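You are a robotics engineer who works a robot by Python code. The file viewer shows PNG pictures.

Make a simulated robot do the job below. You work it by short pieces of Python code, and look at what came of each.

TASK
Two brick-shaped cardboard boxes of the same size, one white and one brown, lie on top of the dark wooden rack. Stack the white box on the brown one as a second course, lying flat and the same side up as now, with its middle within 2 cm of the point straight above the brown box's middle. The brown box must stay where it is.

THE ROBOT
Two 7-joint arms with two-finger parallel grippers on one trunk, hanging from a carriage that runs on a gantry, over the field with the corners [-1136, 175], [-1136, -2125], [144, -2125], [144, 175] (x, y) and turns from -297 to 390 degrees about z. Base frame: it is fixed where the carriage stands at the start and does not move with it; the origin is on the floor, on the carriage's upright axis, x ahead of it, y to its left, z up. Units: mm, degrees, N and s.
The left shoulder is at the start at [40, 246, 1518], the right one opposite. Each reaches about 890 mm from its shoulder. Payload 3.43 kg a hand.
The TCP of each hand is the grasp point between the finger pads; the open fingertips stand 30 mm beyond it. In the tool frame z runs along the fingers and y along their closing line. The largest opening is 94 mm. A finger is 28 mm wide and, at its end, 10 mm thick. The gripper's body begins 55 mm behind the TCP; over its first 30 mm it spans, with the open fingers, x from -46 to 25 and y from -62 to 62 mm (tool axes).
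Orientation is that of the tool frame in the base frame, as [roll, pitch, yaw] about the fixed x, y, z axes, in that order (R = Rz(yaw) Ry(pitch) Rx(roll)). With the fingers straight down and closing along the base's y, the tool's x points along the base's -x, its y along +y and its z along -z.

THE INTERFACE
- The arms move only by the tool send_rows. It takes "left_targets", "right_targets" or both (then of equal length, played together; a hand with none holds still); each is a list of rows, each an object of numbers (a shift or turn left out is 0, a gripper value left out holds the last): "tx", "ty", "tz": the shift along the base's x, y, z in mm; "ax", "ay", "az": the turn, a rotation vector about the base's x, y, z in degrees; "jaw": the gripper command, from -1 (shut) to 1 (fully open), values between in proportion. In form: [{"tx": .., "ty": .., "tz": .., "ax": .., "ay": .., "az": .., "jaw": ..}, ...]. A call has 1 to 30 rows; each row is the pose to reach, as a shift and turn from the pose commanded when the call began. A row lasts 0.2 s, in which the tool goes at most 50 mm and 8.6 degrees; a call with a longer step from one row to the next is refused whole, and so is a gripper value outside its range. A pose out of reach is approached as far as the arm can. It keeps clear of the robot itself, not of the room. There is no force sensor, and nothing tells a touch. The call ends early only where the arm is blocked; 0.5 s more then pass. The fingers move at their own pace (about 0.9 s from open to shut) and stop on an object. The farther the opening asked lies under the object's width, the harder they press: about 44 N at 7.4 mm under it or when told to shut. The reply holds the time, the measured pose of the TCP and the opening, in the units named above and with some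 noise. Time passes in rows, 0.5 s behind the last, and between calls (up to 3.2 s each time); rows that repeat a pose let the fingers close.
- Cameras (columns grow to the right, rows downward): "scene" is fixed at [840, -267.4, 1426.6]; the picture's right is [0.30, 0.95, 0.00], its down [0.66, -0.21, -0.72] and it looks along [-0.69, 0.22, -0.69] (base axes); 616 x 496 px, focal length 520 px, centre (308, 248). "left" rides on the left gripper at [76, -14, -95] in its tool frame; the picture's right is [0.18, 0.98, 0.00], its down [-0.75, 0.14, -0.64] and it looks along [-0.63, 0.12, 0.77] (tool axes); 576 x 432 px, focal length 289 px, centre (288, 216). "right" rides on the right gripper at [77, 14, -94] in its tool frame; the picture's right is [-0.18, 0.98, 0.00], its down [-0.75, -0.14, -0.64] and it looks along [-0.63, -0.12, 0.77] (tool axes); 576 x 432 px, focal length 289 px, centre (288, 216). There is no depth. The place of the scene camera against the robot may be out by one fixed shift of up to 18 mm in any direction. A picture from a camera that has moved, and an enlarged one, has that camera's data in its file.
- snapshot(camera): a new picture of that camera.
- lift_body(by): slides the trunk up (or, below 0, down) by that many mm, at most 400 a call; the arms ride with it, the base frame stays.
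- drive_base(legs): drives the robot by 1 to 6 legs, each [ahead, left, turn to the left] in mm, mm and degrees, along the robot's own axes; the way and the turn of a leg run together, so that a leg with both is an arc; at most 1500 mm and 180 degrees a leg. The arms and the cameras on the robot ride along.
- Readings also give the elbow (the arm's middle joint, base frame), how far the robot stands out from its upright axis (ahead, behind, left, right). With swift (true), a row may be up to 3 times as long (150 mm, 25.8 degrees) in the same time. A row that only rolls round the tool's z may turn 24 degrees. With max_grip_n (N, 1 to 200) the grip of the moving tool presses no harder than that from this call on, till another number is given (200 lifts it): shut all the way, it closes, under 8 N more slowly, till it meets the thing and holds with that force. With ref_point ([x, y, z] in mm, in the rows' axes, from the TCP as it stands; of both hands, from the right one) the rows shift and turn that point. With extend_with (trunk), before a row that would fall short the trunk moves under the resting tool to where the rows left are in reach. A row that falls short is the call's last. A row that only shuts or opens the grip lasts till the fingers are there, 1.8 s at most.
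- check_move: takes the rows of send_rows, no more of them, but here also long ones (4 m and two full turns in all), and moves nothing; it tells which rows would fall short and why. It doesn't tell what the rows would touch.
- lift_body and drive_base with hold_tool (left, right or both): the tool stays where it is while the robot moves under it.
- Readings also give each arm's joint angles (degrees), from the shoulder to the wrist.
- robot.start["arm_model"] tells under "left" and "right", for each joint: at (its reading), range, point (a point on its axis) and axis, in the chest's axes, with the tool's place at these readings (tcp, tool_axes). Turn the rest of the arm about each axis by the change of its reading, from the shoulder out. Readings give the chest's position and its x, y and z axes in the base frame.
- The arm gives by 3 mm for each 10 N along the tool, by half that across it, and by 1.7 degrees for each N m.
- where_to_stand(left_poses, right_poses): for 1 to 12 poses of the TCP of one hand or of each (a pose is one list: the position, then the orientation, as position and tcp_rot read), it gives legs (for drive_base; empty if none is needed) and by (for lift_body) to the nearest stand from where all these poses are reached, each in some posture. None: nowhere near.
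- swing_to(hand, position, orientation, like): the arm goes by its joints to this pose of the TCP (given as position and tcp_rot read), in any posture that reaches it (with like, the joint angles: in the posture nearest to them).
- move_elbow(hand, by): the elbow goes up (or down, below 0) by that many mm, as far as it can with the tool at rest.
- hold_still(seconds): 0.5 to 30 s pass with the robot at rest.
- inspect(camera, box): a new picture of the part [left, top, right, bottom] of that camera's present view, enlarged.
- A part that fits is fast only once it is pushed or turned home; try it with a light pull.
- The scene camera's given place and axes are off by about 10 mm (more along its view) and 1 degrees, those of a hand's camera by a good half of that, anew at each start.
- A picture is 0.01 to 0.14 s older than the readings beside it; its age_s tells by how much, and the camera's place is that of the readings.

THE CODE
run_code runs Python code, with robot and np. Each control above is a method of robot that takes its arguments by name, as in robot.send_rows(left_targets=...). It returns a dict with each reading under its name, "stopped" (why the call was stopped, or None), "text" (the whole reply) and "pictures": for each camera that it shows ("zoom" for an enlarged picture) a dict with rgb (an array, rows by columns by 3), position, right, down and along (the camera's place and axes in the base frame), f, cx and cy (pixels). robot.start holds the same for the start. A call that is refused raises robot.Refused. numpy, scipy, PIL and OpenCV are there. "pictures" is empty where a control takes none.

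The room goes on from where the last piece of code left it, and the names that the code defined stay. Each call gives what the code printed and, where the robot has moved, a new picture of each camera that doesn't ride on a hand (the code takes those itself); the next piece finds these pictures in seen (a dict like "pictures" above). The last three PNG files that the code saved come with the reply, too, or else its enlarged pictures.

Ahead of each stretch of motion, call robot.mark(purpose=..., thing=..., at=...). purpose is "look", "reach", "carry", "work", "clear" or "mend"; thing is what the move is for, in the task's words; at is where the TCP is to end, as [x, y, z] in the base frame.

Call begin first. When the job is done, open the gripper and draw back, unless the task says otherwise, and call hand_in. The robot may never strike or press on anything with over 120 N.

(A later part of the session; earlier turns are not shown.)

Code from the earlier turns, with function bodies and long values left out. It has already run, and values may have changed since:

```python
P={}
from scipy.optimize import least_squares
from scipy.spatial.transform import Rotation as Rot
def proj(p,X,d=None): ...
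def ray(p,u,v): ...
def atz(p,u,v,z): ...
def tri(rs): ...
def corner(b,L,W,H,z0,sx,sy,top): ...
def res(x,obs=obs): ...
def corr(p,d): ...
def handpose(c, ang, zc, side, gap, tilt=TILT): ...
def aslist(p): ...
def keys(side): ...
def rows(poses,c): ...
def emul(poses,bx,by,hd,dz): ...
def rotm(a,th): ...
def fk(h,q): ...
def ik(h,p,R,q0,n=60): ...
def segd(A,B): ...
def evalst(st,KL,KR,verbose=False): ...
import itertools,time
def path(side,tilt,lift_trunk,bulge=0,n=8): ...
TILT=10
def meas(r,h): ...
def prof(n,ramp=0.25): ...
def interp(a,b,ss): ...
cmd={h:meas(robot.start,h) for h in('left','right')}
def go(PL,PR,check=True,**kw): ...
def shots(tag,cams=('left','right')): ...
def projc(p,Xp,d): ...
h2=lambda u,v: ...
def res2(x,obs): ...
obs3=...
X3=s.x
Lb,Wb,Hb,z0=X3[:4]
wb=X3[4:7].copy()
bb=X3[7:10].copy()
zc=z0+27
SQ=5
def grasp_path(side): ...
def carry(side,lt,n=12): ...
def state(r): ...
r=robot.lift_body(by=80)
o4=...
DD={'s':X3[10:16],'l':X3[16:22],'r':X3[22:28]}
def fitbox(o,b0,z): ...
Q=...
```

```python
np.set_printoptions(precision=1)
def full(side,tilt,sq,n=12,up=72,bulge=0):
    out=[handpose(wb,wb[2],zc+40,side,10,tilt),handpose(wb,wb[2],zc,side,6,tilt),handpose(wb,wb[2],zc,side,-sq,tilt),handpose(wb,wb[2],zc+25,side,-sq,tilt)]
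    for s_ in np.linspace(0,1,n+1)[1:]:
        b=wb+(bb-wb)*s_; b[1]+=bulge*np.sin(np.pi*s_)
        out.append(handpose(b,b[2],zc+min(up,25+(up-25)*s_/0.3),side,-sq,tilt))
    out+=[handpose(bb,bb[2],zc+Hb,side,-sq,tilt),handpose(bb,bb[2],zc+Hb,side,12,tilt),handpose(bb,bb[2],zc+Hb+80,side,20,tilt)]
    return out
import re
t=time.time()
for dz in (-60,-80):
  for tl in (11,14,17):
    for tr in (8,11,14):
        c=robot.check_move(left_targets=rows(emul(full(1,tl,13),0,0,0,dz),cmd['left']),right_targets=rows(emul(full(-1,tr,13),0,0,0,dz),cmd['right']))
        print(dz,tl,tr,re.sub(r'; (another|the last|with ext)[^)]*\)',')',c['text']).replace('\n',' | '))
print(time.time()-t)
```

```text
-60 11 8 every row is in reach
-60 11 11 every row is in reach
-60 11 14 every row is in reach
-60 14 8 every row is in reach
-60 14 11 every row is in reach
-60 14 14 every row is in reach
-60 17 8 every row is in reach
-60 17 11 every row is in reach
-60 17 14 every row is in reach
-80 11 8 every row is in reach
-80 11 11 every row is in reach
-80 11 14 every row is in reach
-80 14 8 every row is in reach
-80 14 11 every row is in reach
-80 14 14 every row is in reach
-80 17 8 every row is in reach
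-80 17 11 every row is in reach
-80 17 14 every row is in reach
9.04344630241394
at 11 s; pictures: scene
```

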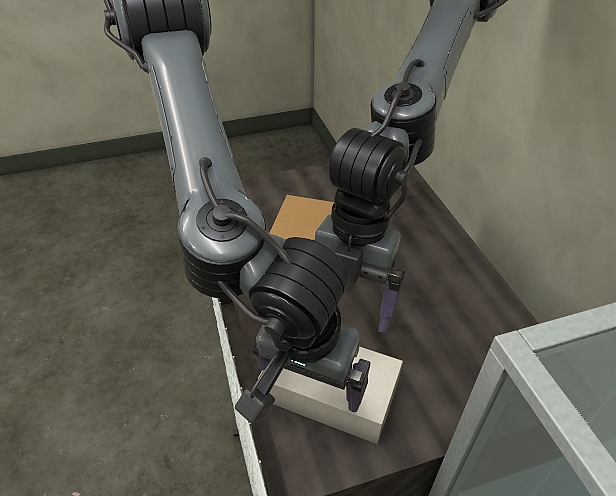

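```python
TILT=13; SQ=10; zc=z0+24
robot.mark(purpose='mend',thing='white box',at=[float(v) for v in handpose(wb,wb[2],zc,-1,0,TILT)[0]])
ss=[0.2,0.65,1.0]
r=go(interp(cmd['left'],handpose(wb,wb[2],zc+74,1,10,TILT),ss),interp(cmd['right'],handpose(wb,wb[2],zc+74,-1,10,TILT),ss))
cps=state(r)
assert np.linalg.norm((cps[0]-cps[1])[:2])>113
r=robot.lift_body(by=-72)
for h in cmd:
    cmd[h]=(cmd[h][0]+np.array([0,0,-72.]),cmd[h][1])
    m=meas(r,h); print(h,'err',np.round(m[0]-cmd[h][0],1),np.round((m[1]*cmd[h][1].inv()).as_rotvec(degrees=True),1))
print(r['stopped'],r['chest position']); state(r)
sq=lambda side:[handpose(wb,wb[2],zc+dz,side,g,TILT) for dz,g in[(1,6),(0,2),(0,-1),(0,-4),(0,-7),(0,-SQ),(0,-SQ)]]
r=go(sq(1),sq(-1))
if r: state(r); shots('5')
```

```text
t: 11.6
left_position: [409.4, -76.6, 881.4]
left_tcp_rot: [-179.9, 12.9, 139.9]
left_gripper_width: 93.9
left_joint angles: [12.1, -4.5, -44.6, 67.8, -10.4, -66.3, 15.1]
left_elbow: [133.3, 198.9, 1165.6]
right_position: [533.0, -180.0, 881.9]
right_tcp_rot: [-179.9, 13.1, -39.9]
right_gripper_width: 94.0
right_joint angles: [35.4, 1.5, -1.5, 31.7, -39.5, -73.4, -102.5]
right_elbow: [263.2, -254.8, 1230.7]
left joints allow a turn about the tool's z of: [310.0, -30.0]
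right joints allow a turn about the tool's z of: [360.0, -90.0]
trunk travel left (down, up): [-722.0, 60.0]
robot x, y, heading: [0.5, 2.3, 0.0]
stands out: [625.0, 94.0, 312.0, 312.0]
chest position: [-0.6, 0.9, 1487.8]
chest axes: [[1.0, 0.0, 0.0], [0.0, 1.0, 0.0], [0.0, 0.0, 1.0]]
stopped None
left err [-0.7  1.1  0. ] [-0.   0.1 -0.2]
right err [ 0.8 -0.   0.5] [0.1 0.  0. ]
contacts [array([424.9, -89.7, 855.3]), array([ 517.4, -166.9,  855.9])] mid [ 471.1 -128.3  855.6] span 120.4 ang 50.2
left err [ 0.5 -1.8  1.9] [ 0.1  0.2 -0.2]
right err [ 0.5 -0.6  0.3] [0.1 0.  0. ]
None [-0.2, -0.9, 1417.2]
contacts [array([426.1, -92.6, 785.1]), array([ 517.1, -167.5,  783.7])] mid [ 471.6 -130.   784.4] span 117.8 ang 50.6
t: 14.6
left_position: [419.2, -83.3, 804.2]
left_tcp_rot: [179.9, 11.1, 139.9]
left_gripper_width: 93.9
left_joint angles: [14.8, -7.0, -44.1, 61.9, -10.5, -65.8, 14.7]
left_elbow: [147.9, 183.2, 1100.0]
right_position: [523.6, -173.8, 811.1]
right_tcp_rot: [-179.8, 11.7, -40.1]
right_gripper_width: 94.0
right_joint angles: [31.4, 1.1, -2.1, 38.5, -41.5, -74.9, -99.1]
right_elbow: [239.8, -254.5, 1149.3]
left joints allow a turn about the tool's z of: [310.0, -10.0]
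right joints allow a turn about the tool's z of: [360.0, -100.0]
trunk travel left (down, up): [-650.0, 131.0]
robot x, y, heading: [0.5, 2.3, 0.0]
stands out: [612.0, 94.0, 310.0, 306.0]
chest position: [-0.3, -0.8, 1417.1]
chest axes: [[1.0, 0.0, 0.0001], [0.0, 1.0, 0.0], [-0.0001, 0.0, 1.0]]
stopped None
left err [-6.3  7.3 -3.2] [ 1.3  1.4 -0.1]
right err [ 6.7 -6.7  3.7] [-0.7 -1.1 -0.2]
contacts [array([434.2, -95.8, 777.5]), array([ 508.5, -161. ,  784.6])] mid [ 471.3 -128.4  781. ] span 98.9 ang 48.8
at 15 s; pictures: scene, left5.png, right5.png
```

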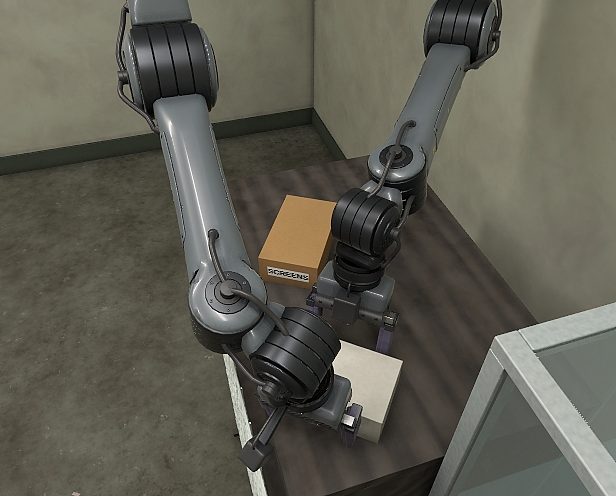

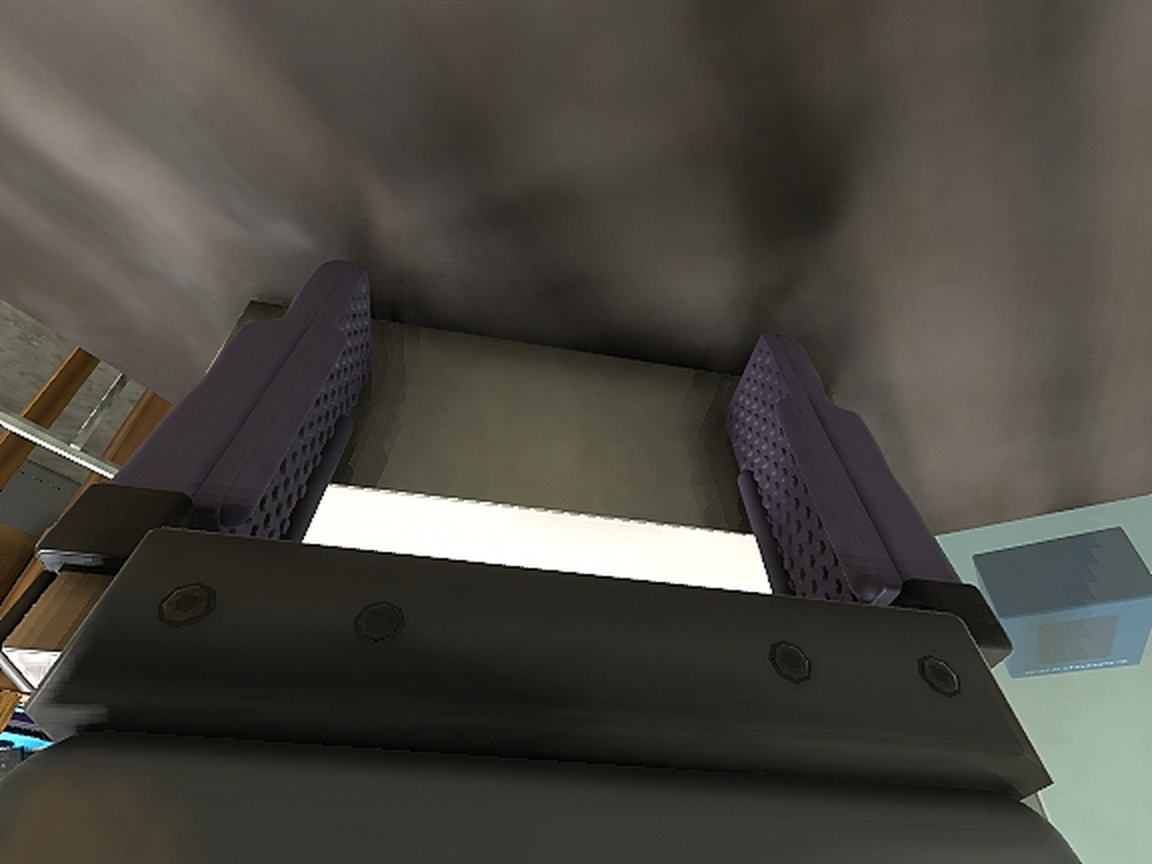

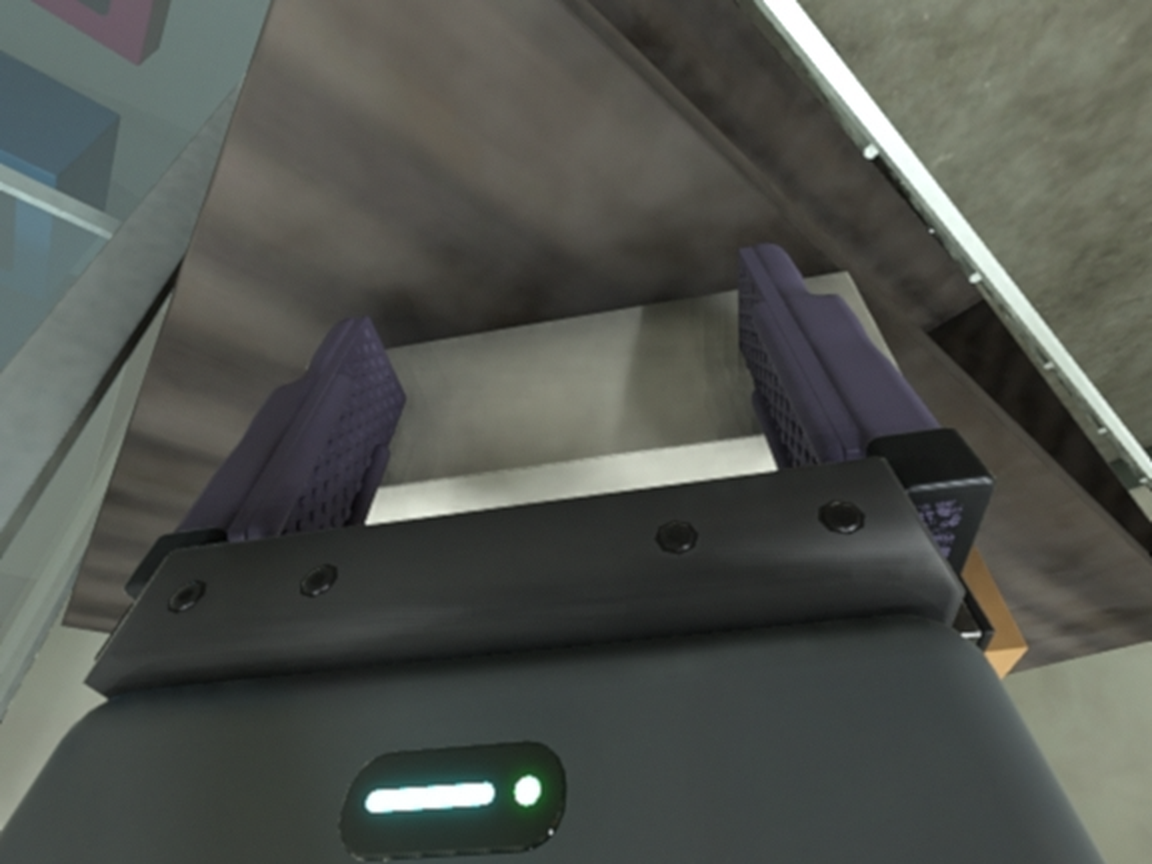

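```python
robot.mark(purpose='carry',thing='white box',at=[float(v) for v in handpose(bb,bb[2],zc+Hb,-1,0,TILT)[0]])
lf=lambda side:[handpose(wb,wb[2],zc+dz,side,-SQ,TILT) for dz in (2,6,11,14)]
r=go(lf(1),lf(-1))
if r: state(r); shots('6')
```

```text
t: 15.9
left_position: [418.9, -83.4, 815.7]
left_tcp_rot: [179.9, 11.0, 139.8]
left_gripper_width: 93.9
left_joint angles: [14.2, -6.7, -43.5, 64.7, -11.0, -68.3, 14.7]
left_elbow: [144.7, 187.0, 1100.4]
right_position: [524.5, -172.3, 823.4]
right_tcp_rot: [-179.9, 11.6, -40.1]
right_gripper_width: 94.0
right_joint angles: [30.3, 0.7, -0.2, 42.4, -44.6, -78.2, -96.7]
right_elbow: [238.6, -249.5, 1141.4]
left joints allow a turn about the tool's z of: [310.0, -10.0]
right joints allow a turn about the tool's z of: [360.0, -180.0]
trunk travel left (down, up): [-650.0, 131.0]
robot x, y, heading: [0.5, 2.3, 0.0]
stands out: [612.0, 94.0, 310.0, 306.0]
chest position: [-0.5, -0.8, 1417.1]
chest axes: [[1.0, 0.0, -0.0001], [0.0, 1.0, 0.0], [0.0001, 0.0, 1.0]]
stopped None
left err [-6.6  7.2 -5.7] [ 1.4  1.5 -0.2]
right err [ 7.6 -5.2  2. ] [-0.8 -1.1 -0.2]
contacts [array([433.8, -95.9, 788.9]), array([ 509.4, -159.5,  796.8])] mid [ 471.6 -127.7  792.9] span 98.8 ang 49.9
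at 16 s; pictures: scene, left6.png, right6.png
```

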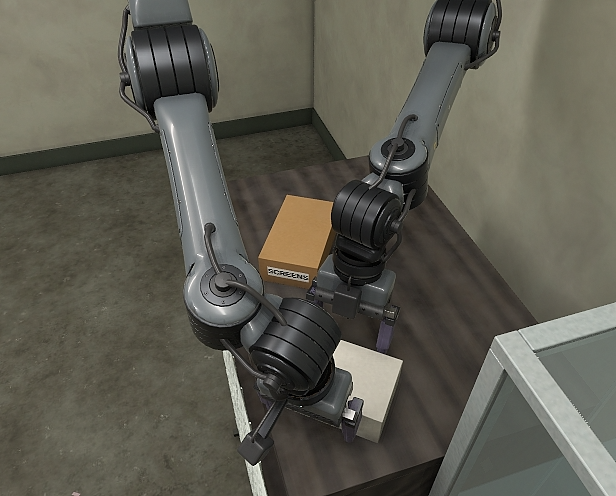

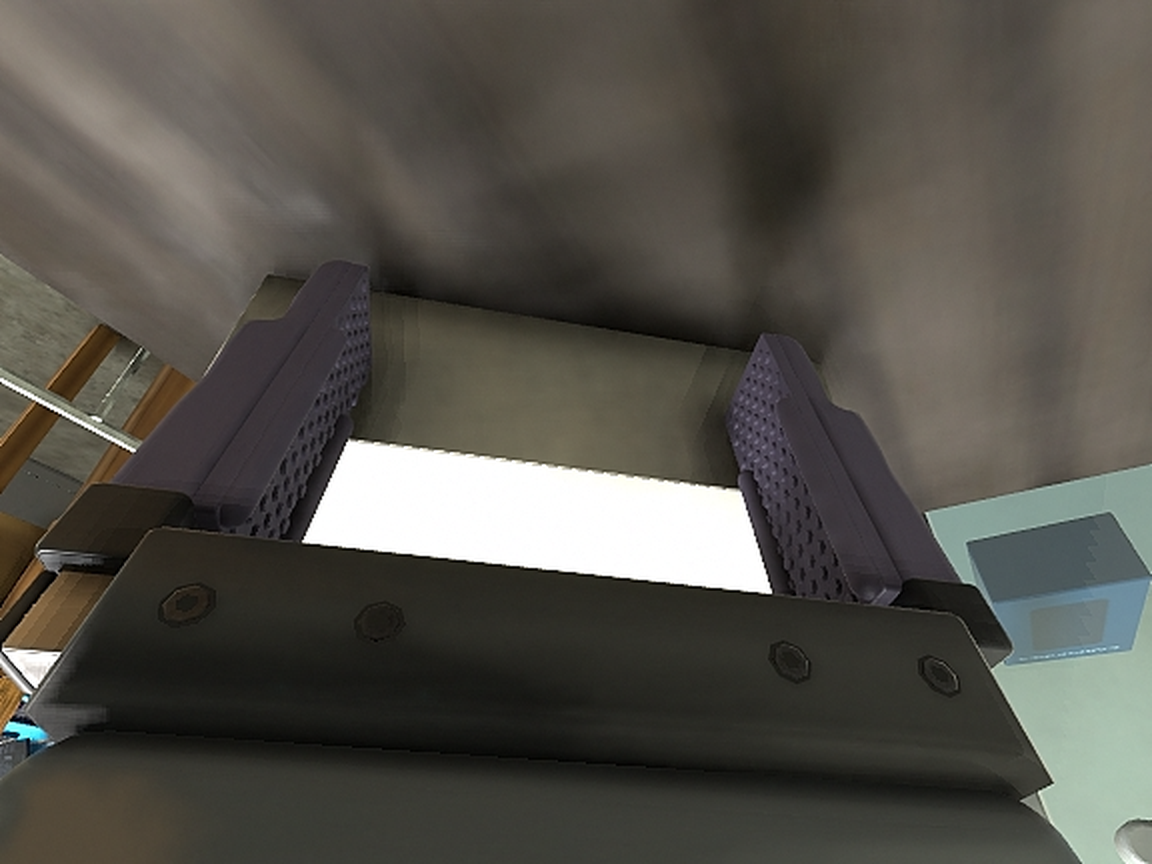

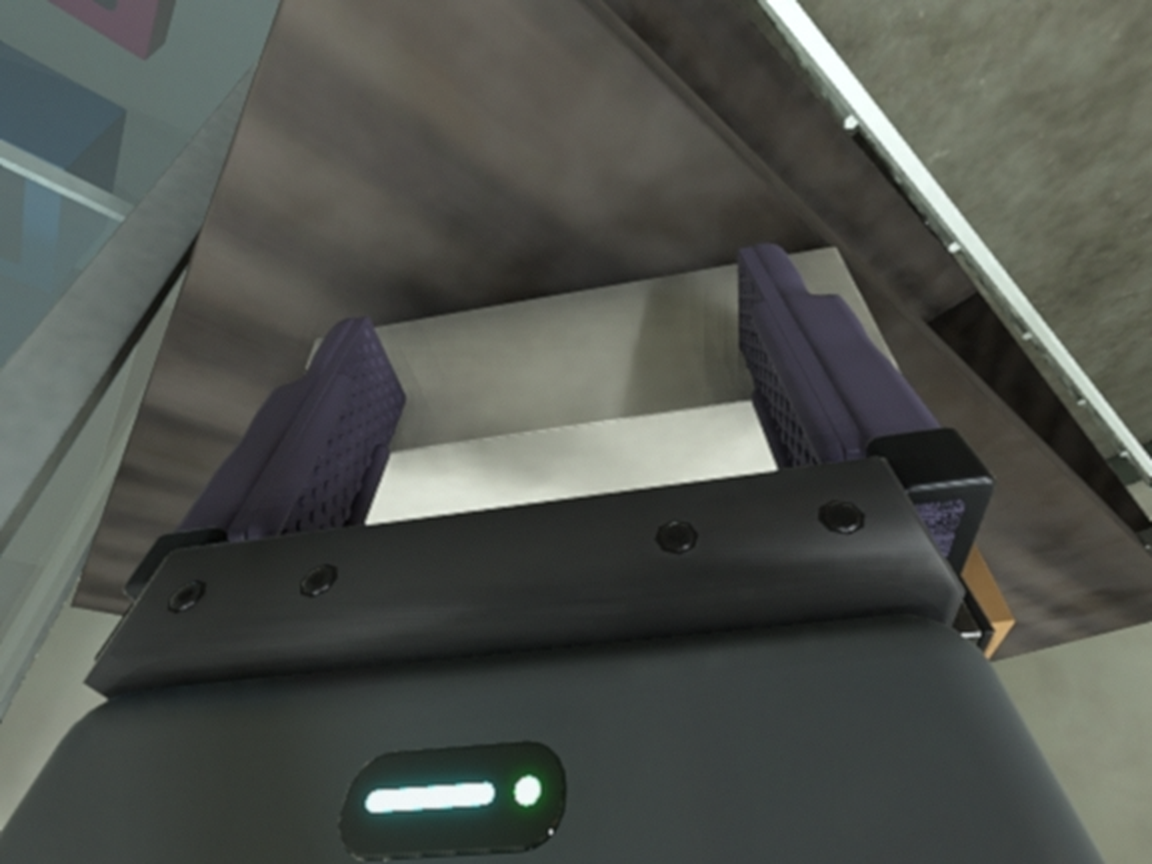

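```python
def cornerpose(c,ang,ztip,side,w,push,tilt=2):
    a=np.radians(ang);u=np.array([np.cos(a),np.sin(a),0]);v=np.array([-np.sin(a),np.cos(a),0]);up=np.array([0,0,1.]);t=np.radians(tilt)
    k=side*(u*Lb/2+v*Wb/2);o=side*(u+v)/np.sqrt(2)
    cp=np.array([c[0],c[1],ztip])+k-o*w/2-push*k/np.linalg.norm(k)
    zt=-o*np.sin(t)-up*np.cos(t); xt=o*np.cos(t)-up*np.sin(t); yt=np.cross(zt,xt)
    return cp-30*zt+14*xt, Rot.from_matrix(np.c_[xt,yt,zt])
zt_=z0+16
def cfull(side,w,push,tilt,dang,n=12,up=72,bulge=0):
    out=[cornerpose(wb,wb[2],zt_+52,side,w,push,tilt),cornerpose(wb,wb[2],zt_,side,w,push,tilt),cornerpose(wb,wb[2],zt_+25,side,w,push,tilt)]
    for s_ in np.linspace(0,1,n+1)[1:]:
        b=wb+(bb-wb)*s_; b[1]+=bulge*np.sin(np.pi*s_)
        out.append(cornerpose(b,wb[2]+dang*s_,zt_+min(up,25+(up-25)*s_/0.3),side,w,push,tilt))
    out+=[cornerpose(bb,wb[2]+dang,zt_+Hb,side,w,push,tilt),cornerpose(bb,wb[2]+dang,zt_+Hb+80,side,w,push-10,tilt)]
    return out
for dang in (bb[2]-wb[2],bb[2]-wb[2]+180,0):
  for tilt in (2,6):
    for dz in (0,):
        a,b=cfull(1,38,13,tilt,dang),cfull(-1,38,13,tilt,dang)
        c=robot.check_move(left_targets=rows(emul(a,0,0,0,dz),cmd['left']),right_targets=rows(emul(b,0,0,0,dz),cmd['right']))
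        print(round(dang),tilt,dz,evalst((0,0,0,-101+dz),a,b),re.sub(r'; (another|the last|with ext)[^)]*\)',')',c['text']).replace('\n',' | '))
print(aslist(cornerpose(wb,wb[2],zt_,1,38,13)),aslist(cornerpose(wb,wb[2],zt_,-1,38,13)))
evalst((0,0,0,-101),cfull(1,38,13,2,bb[2]-wb[2]),cfull(-1,38,13,2,bb[2]-wb[2]),True)
```

```text
-82 2 0 (np.float64(10.4), 165, 0) every row is in reach
-82 6 0 (np.float64(9.6), 175, 0) every row is in reach
98 2 0 (np.float64(8.9), 92, 0) left hand would fall short: row 17 (row 17: the arm would meet the other arm; short by 11.0 mm and 0.0 degrees)
98 6 0 (np.float64(5.2), 84, 0) every row is in reach
0 2 0 (np.float64(9.8), 174, 0) every row is in reach
0 6 0 (np.float64(9.8), 203, 0) every row is in reach
[485.4545227026128, -49.75972941429608, 802.8036446401317, 180.0, 2.0000000000000027, 95.04647828864893] [456.8831690672475, -207.94577218860383, 802.8036446401317, 180.0, 2.0000000000000027, -84.95352171135107]
[ 28.3 -10.8 -31.4  50.6 -34.9 -76.5 -18.1] 0 [  6.6  -0.7   3.1  81.9 -36.1 -88.4 -61.9] 0 174
[ 33.5 -12.6 -37.5  33.7 -29.  -63.4 -20.4] 0 [  9.    4.5  -4.   71.1 -35.1 -77.7 -57.3] 0 174
[ 32.1 -10.7 -36.4  41.5 -35.9 -68.5 -14.4] 0 [  8.3   2.8  -0.6  75.7 -40.1 -82.4 -55. ] 0 174
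[ 30.4  -8.8 -36.8  47.9 -44.3 -71.2 -12.6] 0 [  1.9   0.5   1.5  85.2 -40.4 -86.2 -49.4] 0 174
[ 28.6  -7.8 -36.1  53.1 -51.8 -74.  -12.2] 0 [ -4.4  -1.5   2.   93.9 -38.3 -89.  -45.3] 0 174
[ 26.3  -7.9 -34.1  58.  -58.1 -77.8 -13.7] 0 [-10.5  -2.6   0.8 101.7 -34.1 -90.9 -41.7] 0 174
[ 23.3  -8.5 -31.9  62.2 -61.5 -81.7 -18.4] 0 [-16.2  -1.8  -2.4 107.9 -28.9 -91.1 -37.1] 0 174
[ 20.2  -8.9 -31.3  65.5 -61.4 -84.1 -25.5] 0 [-21.1   1.1  -7.  111.9 -23.7 -89.6 -30.4] 0 174
[ 16.9  -9.3 -31.   69.  -59.8 -86.5 -33.9] 0 [-25.2   5.1 -12.2 115.2 -18.8 -87.9 -22.2] 0 174
[ 13.5  -9.4 -31.4  72.5 -57.1 -88.6 -42.9] 0 [-28.1  10.2 -18.3 117.9 -13.7 -86.2 -12.7] 0 174
[ 10.4  -9.3 -32.7  75.8 -54.  -90.2 -51.7] 0 [-29.4  16.2 -25.7 119.9  -8.2 -84.7  -2.3] 0 174
[  7.6  -8.9 -34.6  78.8 -50.9 -91.4 -59.8] 0 [-28.4  22.7 -34.6 121.3  -2.1 -83.5   8.9] 0 174
[  5.1  -8.3 -37.1  81.5 -48.1 -92.3 -67.3] 0 [-25.   28.8 -45.5 122.1   4.5 -82.9  20.6] 0 174
[  3.   -7.5 -39.9  83.9 -45.6 -93.  -73.9] 0 [-18.9  33.4 -58.1 122.3  11.  -82.9  32.7] 0 174
[  1.1  -6.6 -43.   86.1 -43.6 -93.5 -79.8] 0 [-11.3  35.8 -71.4 122.   16.7 -83.5  45.1] 0 171
[  2.9  -5.1 -45.6  83.  -41.2 -89.7 -79.7] 0 [-12.9  34.5 -69.5 118.7  16.3 -80.7  43.8] 0 173
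[  -2.7  -10.4  -39.9   95.8  -35.  -104.1  -92.2] 0 [ -2.5  39.6 -81.9 132.7  18.  -92.6  52.5] 0 165
at 16 s; pictures: scene
```

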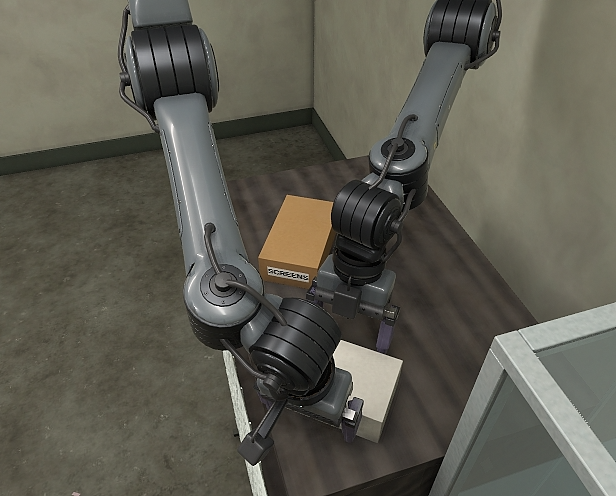

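```python
WG,PUSH,CT=38,12,2
def hop(side):
    out=[handpose(wb,wb[2],zc+dz,side,g,TILT) for dz,g in[(14,-4),(15,3),(22,7),(36,8)]]
    a=handpose(wb,wb[2],z0+Hb+19,side,8,TILT); b=cornerpose(wb,wb[2],z0+Hb+14,side,WG,PUSH,CT)
    out+=interp(a,b,[0.02,0.14,0.31,0.48,0.65,0.82,0.95])
    out+=[cornerpose(wb,wb[2],zt_+dz,side,WG,PUSH,CT) for dz in (46,33,19,7,0)]
    return out
robot.mark(purpose='mend',thing='white box',at=[float(v) for v in cornerpose(wb,wb[2],zt_,-1,WG,PUSH,CT)[0]])
# clearance of the fingertips from the box along the way
def clear(poses,w=94,b=None,zb=None):
    b=wb if b is None else b; zb=z0 if zb is None else zb
    g=np.array([[x,y*s_,z] for x in(-14,0,14) for y in(w/2,w/2+10) for s_ in(1,-1) for z in(30,15,0)],float)
    out=[]
    for p,R in poses:
        q=Rot.from_euler('z',-b[2],degrees=True).apply(p+R.apply(g)-np.array([b[0],b[1],zb+Hb/2]))
        d=np.abs(q)-np.array([Lb,Wb,Hb])/2
        out.append((np.linalg.norm(np.maximum(d,0),axis=1)+np.minimum(d.max(1),0)).min())
    return np.array(out)
print(clear(hop(1)),clear(hop(-1)))
assert clear(hop(1))[2:].min()>4 and clear(hop(-1))[2:].min()>4
r=go(hop(1),hop(-1))
if r: shots('7')
```

```text
[-4.   3.   7.  10.4 20.  18.7 15.8 13.8 15.2 15.5 16.2 12.8  9.5  9.5  9.5  9.5] [-4.   3.   7.  10.4 20.  18.7 15.8 13.8 15.2 15.5 16.2 12.8  9.5  9.5  9.5  9.5]
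t: 19.5
left_position: [485.6, -48.0, 802.3]
left_tcp_rot: [-179.8, 2.1, 95.2]
left_gripper_width: 93.9
left_joint angles: [33.1, -12.1, -36.9, 34.9, -29.7, -64.0, -20.1]
left_elbow: [240.1, 156.1, 1155.9]
right_position: [458.3, -208.4, 803.7]
right_tcp_rot: [179.9, 2.3, -84.8]
right_gripper_width: 94.0
right_joint angles: [8.6, 3.5, -2.9, 71.7, -32.5, -78.4, -60.9]
right_elbow: [122.2, -267.9, 1088.7]
left joints allow a turn about the tool's z of: [180.0, -30.0]
right joints allow a turn about the tool's z of: [150.0, -230.0]
trunk travel left (down, up): [-650.0, 131.0]
robot x, y, heading: [0.5, 2.3, 0.0]
stands out: [549.0, 94.0, 314.0, 318.0]
chest position: [0.2, -0.4, 1416.1]
chest axes: [[1.0, 0.0, 0.0001], [0.0, 1.0, -0.0001], [-0.0001, 0.0001, 1.0]]
stopped None
left err [-0.   0.8 -0.5] [-0.1  0.2  0.1]
right err [1.6 0.5 0.9] [0.3 0.1 0.2]
at 19 s; pictures: scene, left7.png, right7.png
```

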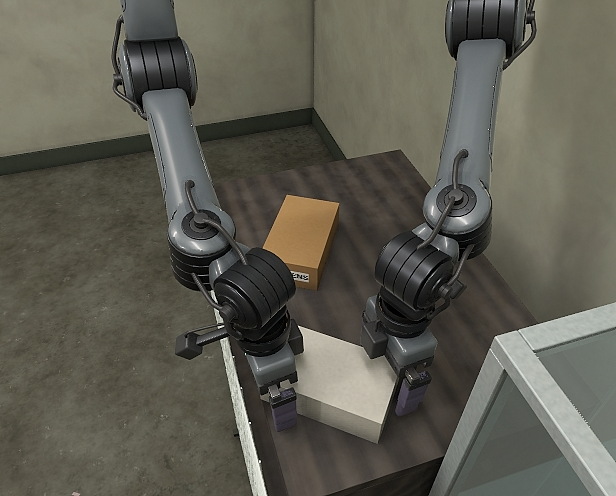

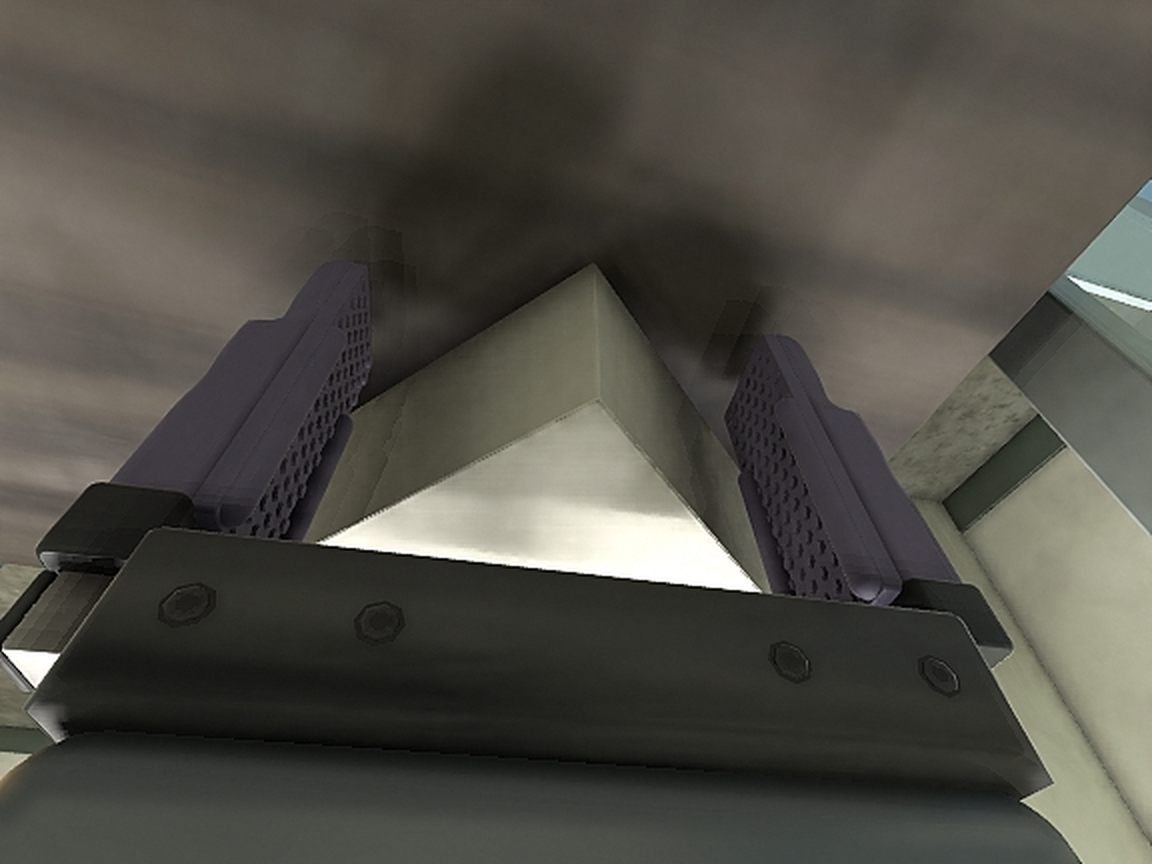

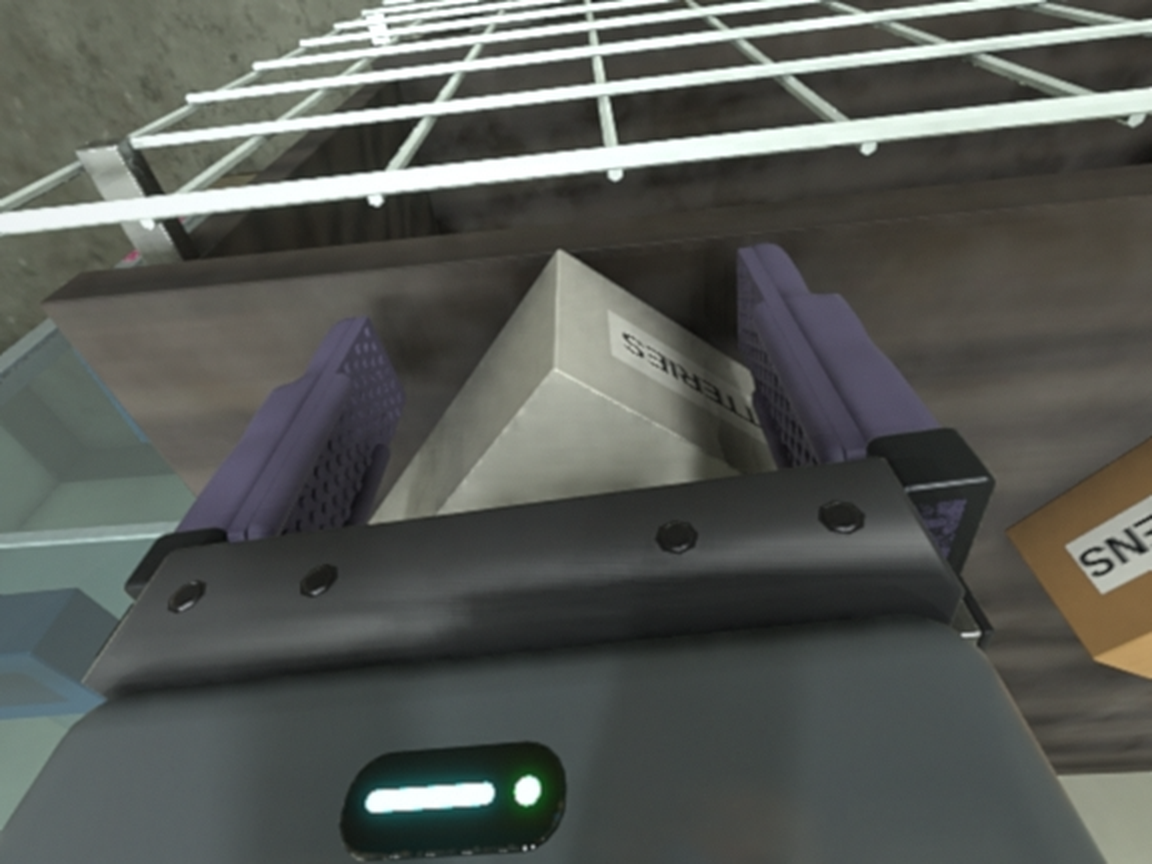

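```python
for c,k,dd in(('left7',(1,1),'l'),('right7',(-1,-1),'r')):
    print(c,2*projc(P[c],np.array([corner(wb,Lb,Wb,Hb,z0,*k,t) for t in(0,1)]),DD[dd]).ravel())
robot.mark(purpose='mend',thing='white box',at=[float(v) for v in cmd['right'][0]])
jw=lambda w:float(2*w/94-1)
rw=[dict(jaw=jw(w)) for w in (72,56,WG)]
r=robot.send_rows(left_targets=rw,right_targets=rw); print(r['text'])
def errs(r):
    for h in cmd:
        m=meas(r,h); print(h,'err',np.round(m[0]-cmd[h][0],1),np.round((m[1]*cmd[h][1].inv()).as_rotvec(degrees=True),1),r[h+'_gripper_width'])
errs(r); shots('8')
```

```text
left7 [593.8 270.2 599.6 407. ]
right7 [558.7 242.4 554.2 361.5]
t: 21.2
left_position: [487.0, -39.4, 804.1]
left_tcp_rot: [179.8, 1.1, 95.6]
left_gripper_width: 44.3
left_joint angles: [33.1, -11.5, -37.2, 35.5, -29.7, -64.8, -19.7]
left_elbow: [241.8, 158.9, 1154.6]
right_position: [456.0, -215.9, 802.2]
right_tcp_rot: [179.9, 1.3, -85.0]
right_gripper_width: 43.2
right_joint angles: [8.2, 4.4, -3.4, 72.1, -32.1, -78.5, -60.7]
right_elbow: [120.1, -268.9, 1084.6]
left joints allow a turn about the tool's z of: [180.0, -30.0]
right joints allow a turn about the tool's z of: [150.0, -230.0]
trunk travel left (down, up): [-650.0, 131.0]
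robot x, y, heading: [0.5, 2.3, 0.0]
stands out: [539.0, 94.0, 314.0, 323.0]
chest position: [0.3, -0.4, 1416.1]
chest axes: [[1.0, 0.0, 0.0003], [0.0, 1.0, -0.0002], [-0.0003, 0.0002, 1.0]]
left err [1.4 9.4 1.3] [ 0.9 -0.1  0.6] 44.3
right err [-0.7 -7.  -0.6] [-0.7  0.  -0. ] 43.2
at 21 s; pictures: scene, left8.png, right8.png
```

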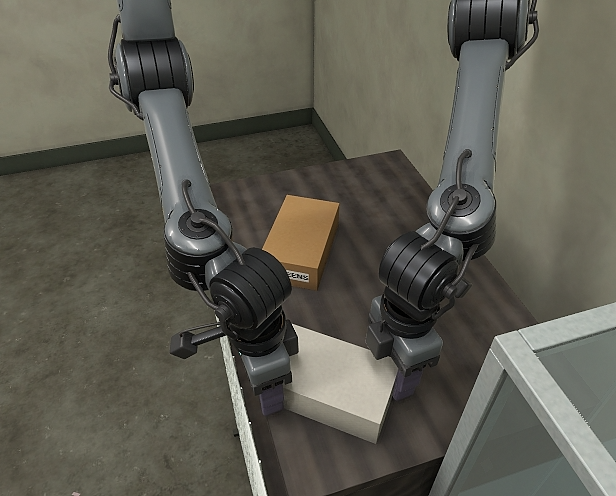

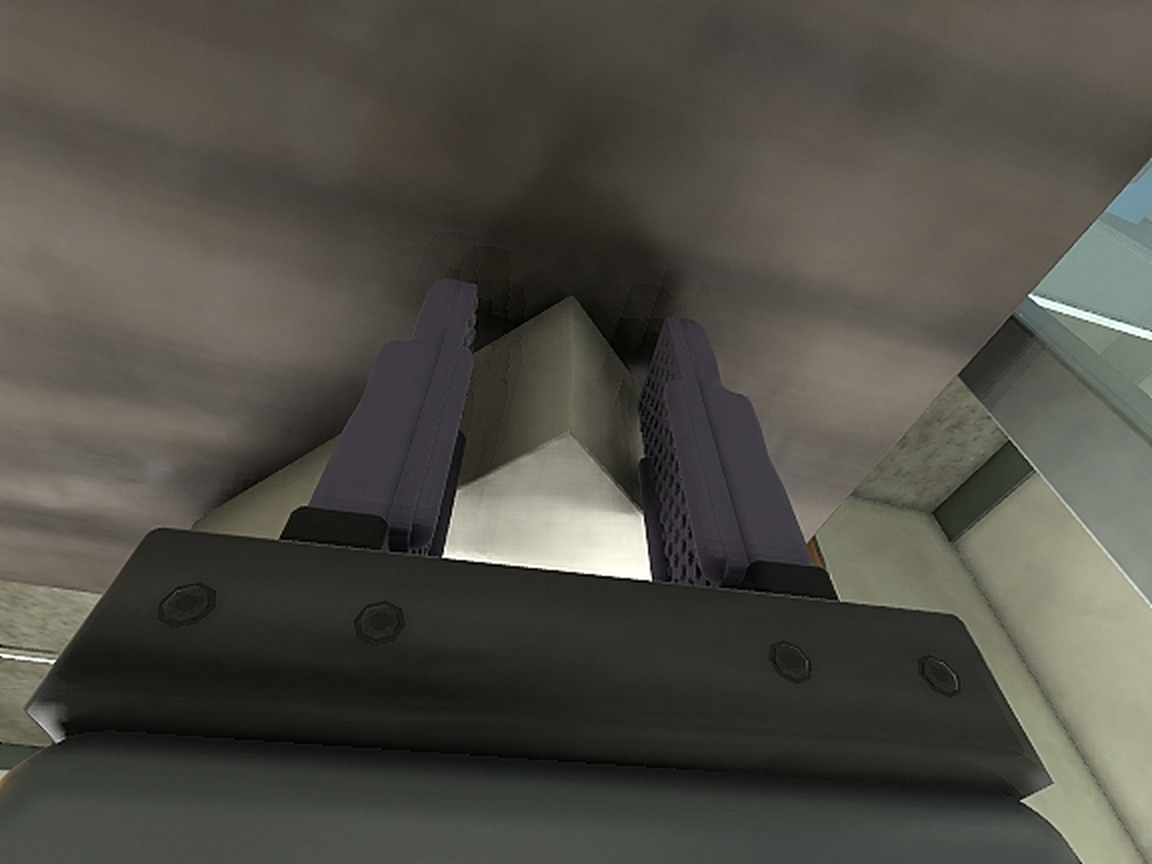

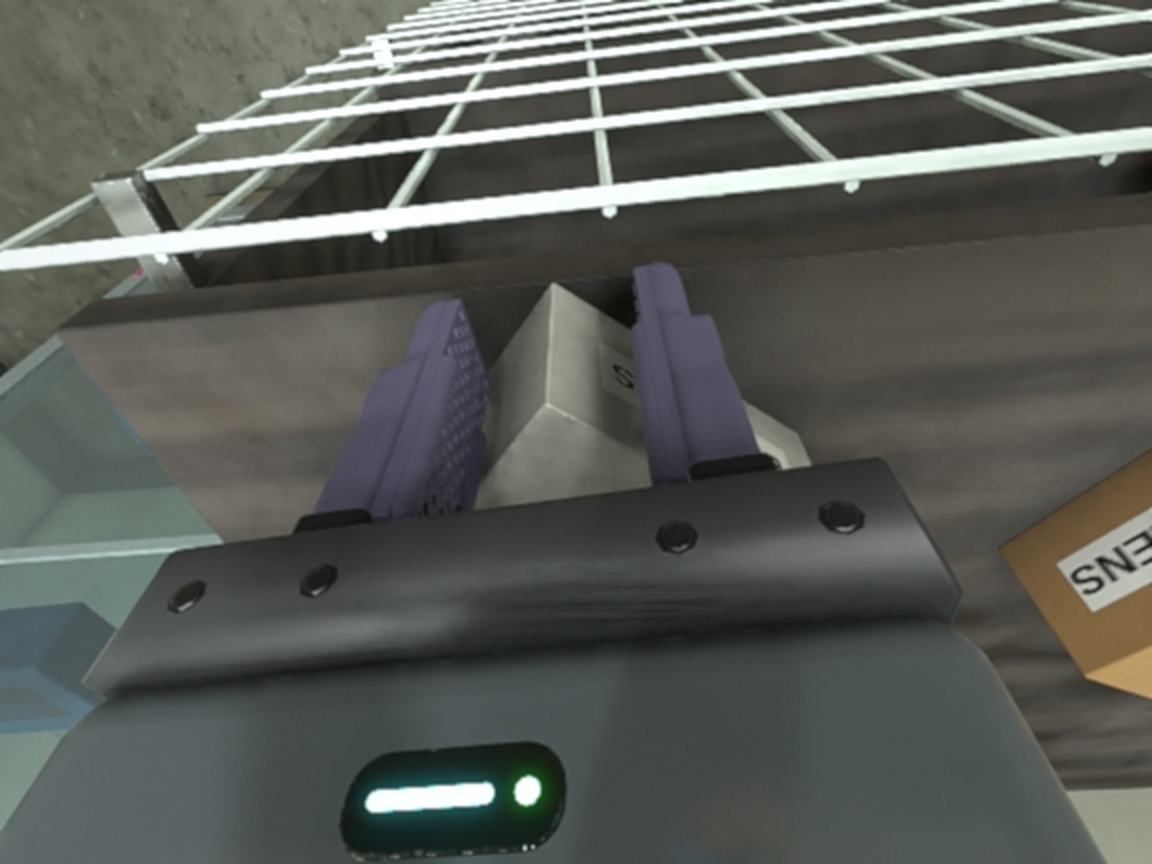

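```python
robot.mark(purpose='carry',thing='white box',at=[float(v) for v in cornerpose(bb,bb[2],zt_+Hb,-1,WG,PUSH,CT)[0]])
lf=lambda side:[cornerpose(wb,wb[2],zt_+dz,side,WG,PUSH,CT) for dz in (2,7,14,20)]
r=go(lf(1),lf(-1))
if r: errs(r); shots('9')
```

```text
t: 22.4
left_position: [486.6, -39.3, 821.1]
left_tcp_rot: [-179.7, 1.1, 95.5]
left_gripper_width: 44.2
left_joint angles: [31.4, -10.4, -35.1, 41.7, -33.5, -69.5, -17.3]
left_elbow: [235.8, 170.4, 1146.1]
right_position: [455.0, -215.6, 822.5]
right_tcp_rot: [179.6, 1.1, -85.0]
right_gripper_width: 43.3
right_joint angles: [7.5, 3.0, -1.1, 75.9, -34.1, -82.6, -60.5]
right_elbow: [114.5, -262.3, 1085.3]
left joints allow a turn about the tool's z of: [250.0, -40.0]
right joints allow a turn about the tool's z of: [170.0, -230.0]
trunk travel left (down, up): [-650.0, 131.0]
robot x, y, heading: [0.5, 2.3, 0.0]
stands out: [538.0, 94.0, 313.0, 322.0]
chest position: [0.0, -0.2, 1416.1]
chest axes: [[1.0, 0.0, -0.0002], [0.0, 1.0, 0.0001], [0.0002, -0.0001, 1.0]]
stopped None
left err [ 1.   9.5 -1.7] [0.9 0.4 0.4]
right err [-1.7 -6.7 -0.3] [-0.9  0.3 -0. ]
left err [ 1.   9.5 -1.7] [0.9 0.4 0.4] 44.2
right err [-1.7 -6.7 -0.3] [-0.9  0.3 -0. ] 43.3
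at 22 s; pictures: scene, left9.png, right9.png
```

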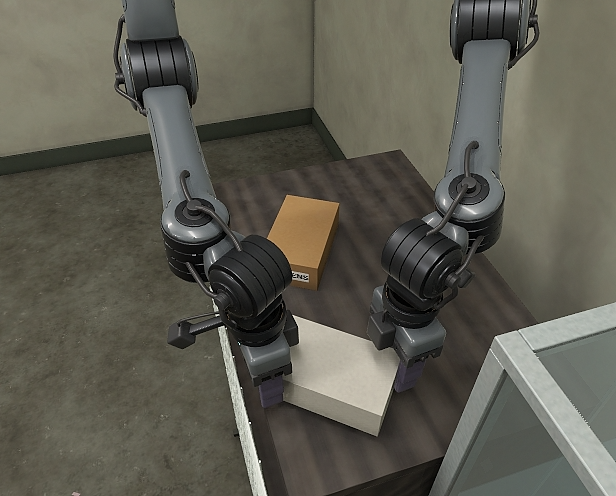

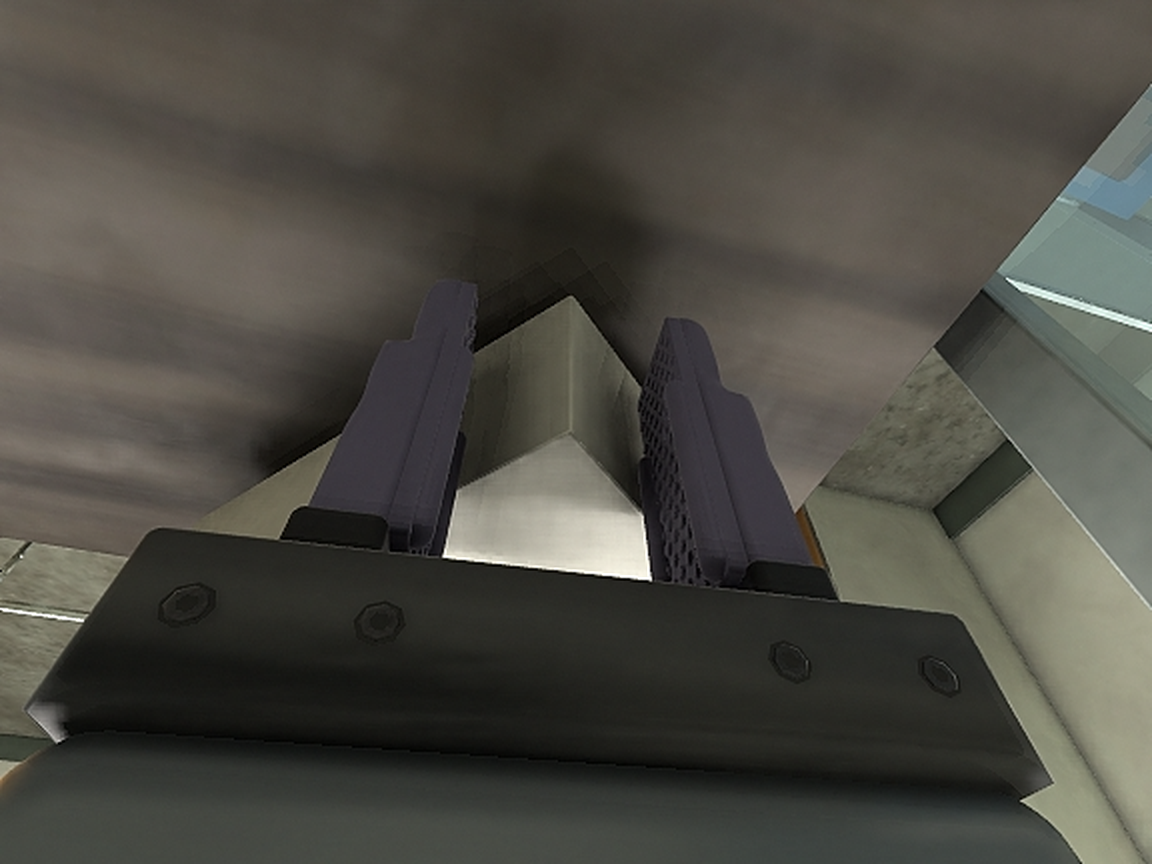

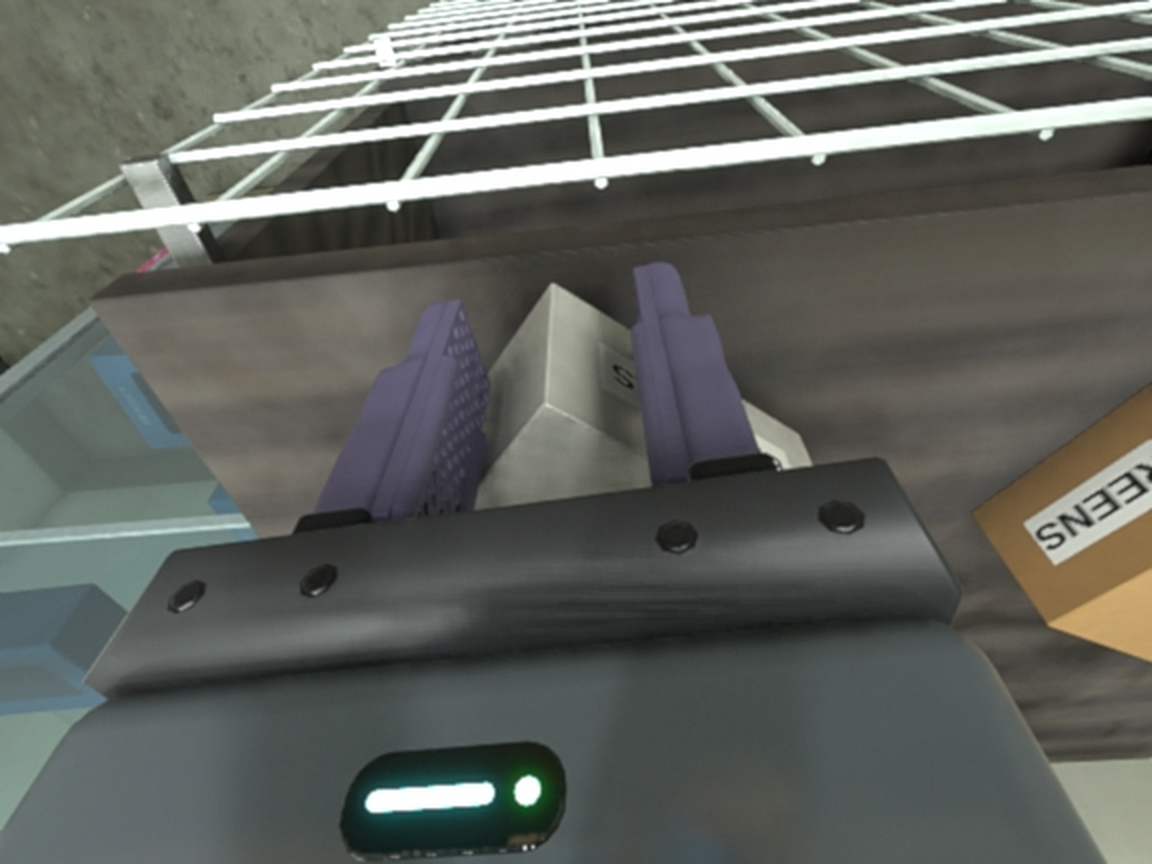

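```python
obs4=obs3+[('r',P['right7'],'b',(1,-1,0),h2(1007,531)),('r',P['right7'],'b',(1,-1,1),h2(1095,659)),('r',P['right8'],'b',(1,-1,0),h2(1000,549)),('r',P['right8'],'b',(1,-1,1),h2(1087,679)),('r',P['right9'],'b',(1,-1,0),h2(973,515)),('r',P['right9'],'b',(1,-1,1),h2(1048,625))]
s=least_squares(res2,X3,args=(obs4,)); print(s.x); print(s.fun[-30:-18]); X4=s.x; bb=X4[7:10].copy()
def carry2(side):
    out=[]
    ss=np.r_[0,0,prof(28,0.3)]
    zz=20+54*np.r_[prof(9,0.4),np.ones(21)]
    zz[-4:]-=np.array([1,3,5.5,7])
    for s_,dz in zip(ss,zz):
        b=wb+(bb-wb)*s_
        out.append(cornerpose(b,b[2],zt_+dz,side,WG,PUSH,CT))
    if side>0: print(np.round(ss,2).tolist(),np.round(zz).tolist())
    return out
robot.mark(purpose='carry',thing='white box',at=[float(v) for v in cornerpose(bb,bb[2],zt_+Hb,-1,WG,PUSH,CT)[0]])
r=go(carry2(1),carry2(-1))
if r: errs(r); shots('10')
```

```text
[ 157.4   87.    48.4  755.7  481.4 -141.    44.8  251.6  -57.5  -38.9 -131.7    1.5  100.4    2.8  -11.7   -3.3   20.8   10.5   34.7   -1.2    6.5   -1.7
   59.4  -38.6  -12.7    6.4    9.1    2.2]
[ 18.5 -13.6   4.6   1.6  13.4  -9.9  -2.1   3.7  13.8 -17.2   0.5  -4.1]
[0.0, 0.0, 0.0, 0.01, 0.03, 0.05, 0.08, 0.11, 0.15, 0.19, 0.25, 0.3, 0.35, 0.4, 0.45, 0.5, 0.55, 0.6, 0.65, 0.7, 0.75, 0.81, 0.85, 0.89, 0.92, 0.95, 0.97, 0.99, 1.0, 1.0] [21.0, 26.0, 32.0, 42.0, 52.0, 62.0, 68.0, 73.0, 74.0, 74.0, 74.0, 74.0, 74.0, 74.0, 74.0, 74.0, 74.0, 74.0, 74.0, 74.0, 74.0, 74.0, 74.0, 74.0, 74.0, 74.0, 73.0, 71.0, 68.0, 67.0]
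t: 30.3
left_position: [340.5, -68.8, 871.0]
left_tcp_rot: [179.9, 0.4, 7.3]
left_gripper_width: 42.7
left_joint angles: [62.4, -3.8, -108.8, 74.6, -66.3, -21.7, -4.5]
left_elbow: [333.8, 194.0, 1250.6]
right_position: [161.9, -43.2, 867.9]
right_tcp_rot: [179.8, 1.2, -173.3]
right_gripper_width: 41.6
right_joint angles: [-11.8, 24.2, -61.9, 115.3, 12.3, -87.7, 45.5]
right_elbow: [-12.1, -360.0, 1100.0]
left joints allow a turn about the tool's z of: [190.0, -190.0]
right joints allow a turn about the tool's z of: [180.0, -290.0]
trunk travel left (down, up): [-650.0, 131.0]
robot x, y, heading: [0.5, 2.3, 0.0]
stands out: [445.0, 94.0, 307.0, 434.0]
chest position: [-0.6, -0.4, 1416.4]
chest axes: [[1.0, 0.0, -0.0001], [0.0, 1.0, 0.0001], [0.0001, -0.0001, 1.0]]
stopped None
left err [8.5 1.6 1.2] [ 0.1 -1.6  1.2]
right err [-9.4  1.4 -1.9] [0.1 0.8 0.6]
left err [8.5 1.6 1.2] [ 0.1 -1.6  1.2] 42.7
right err [-9.4  1.4 -1.9] [0.1 0.8 0.6] 41.6
at 30 s; pictures: scene, left10.png, right10.png
```

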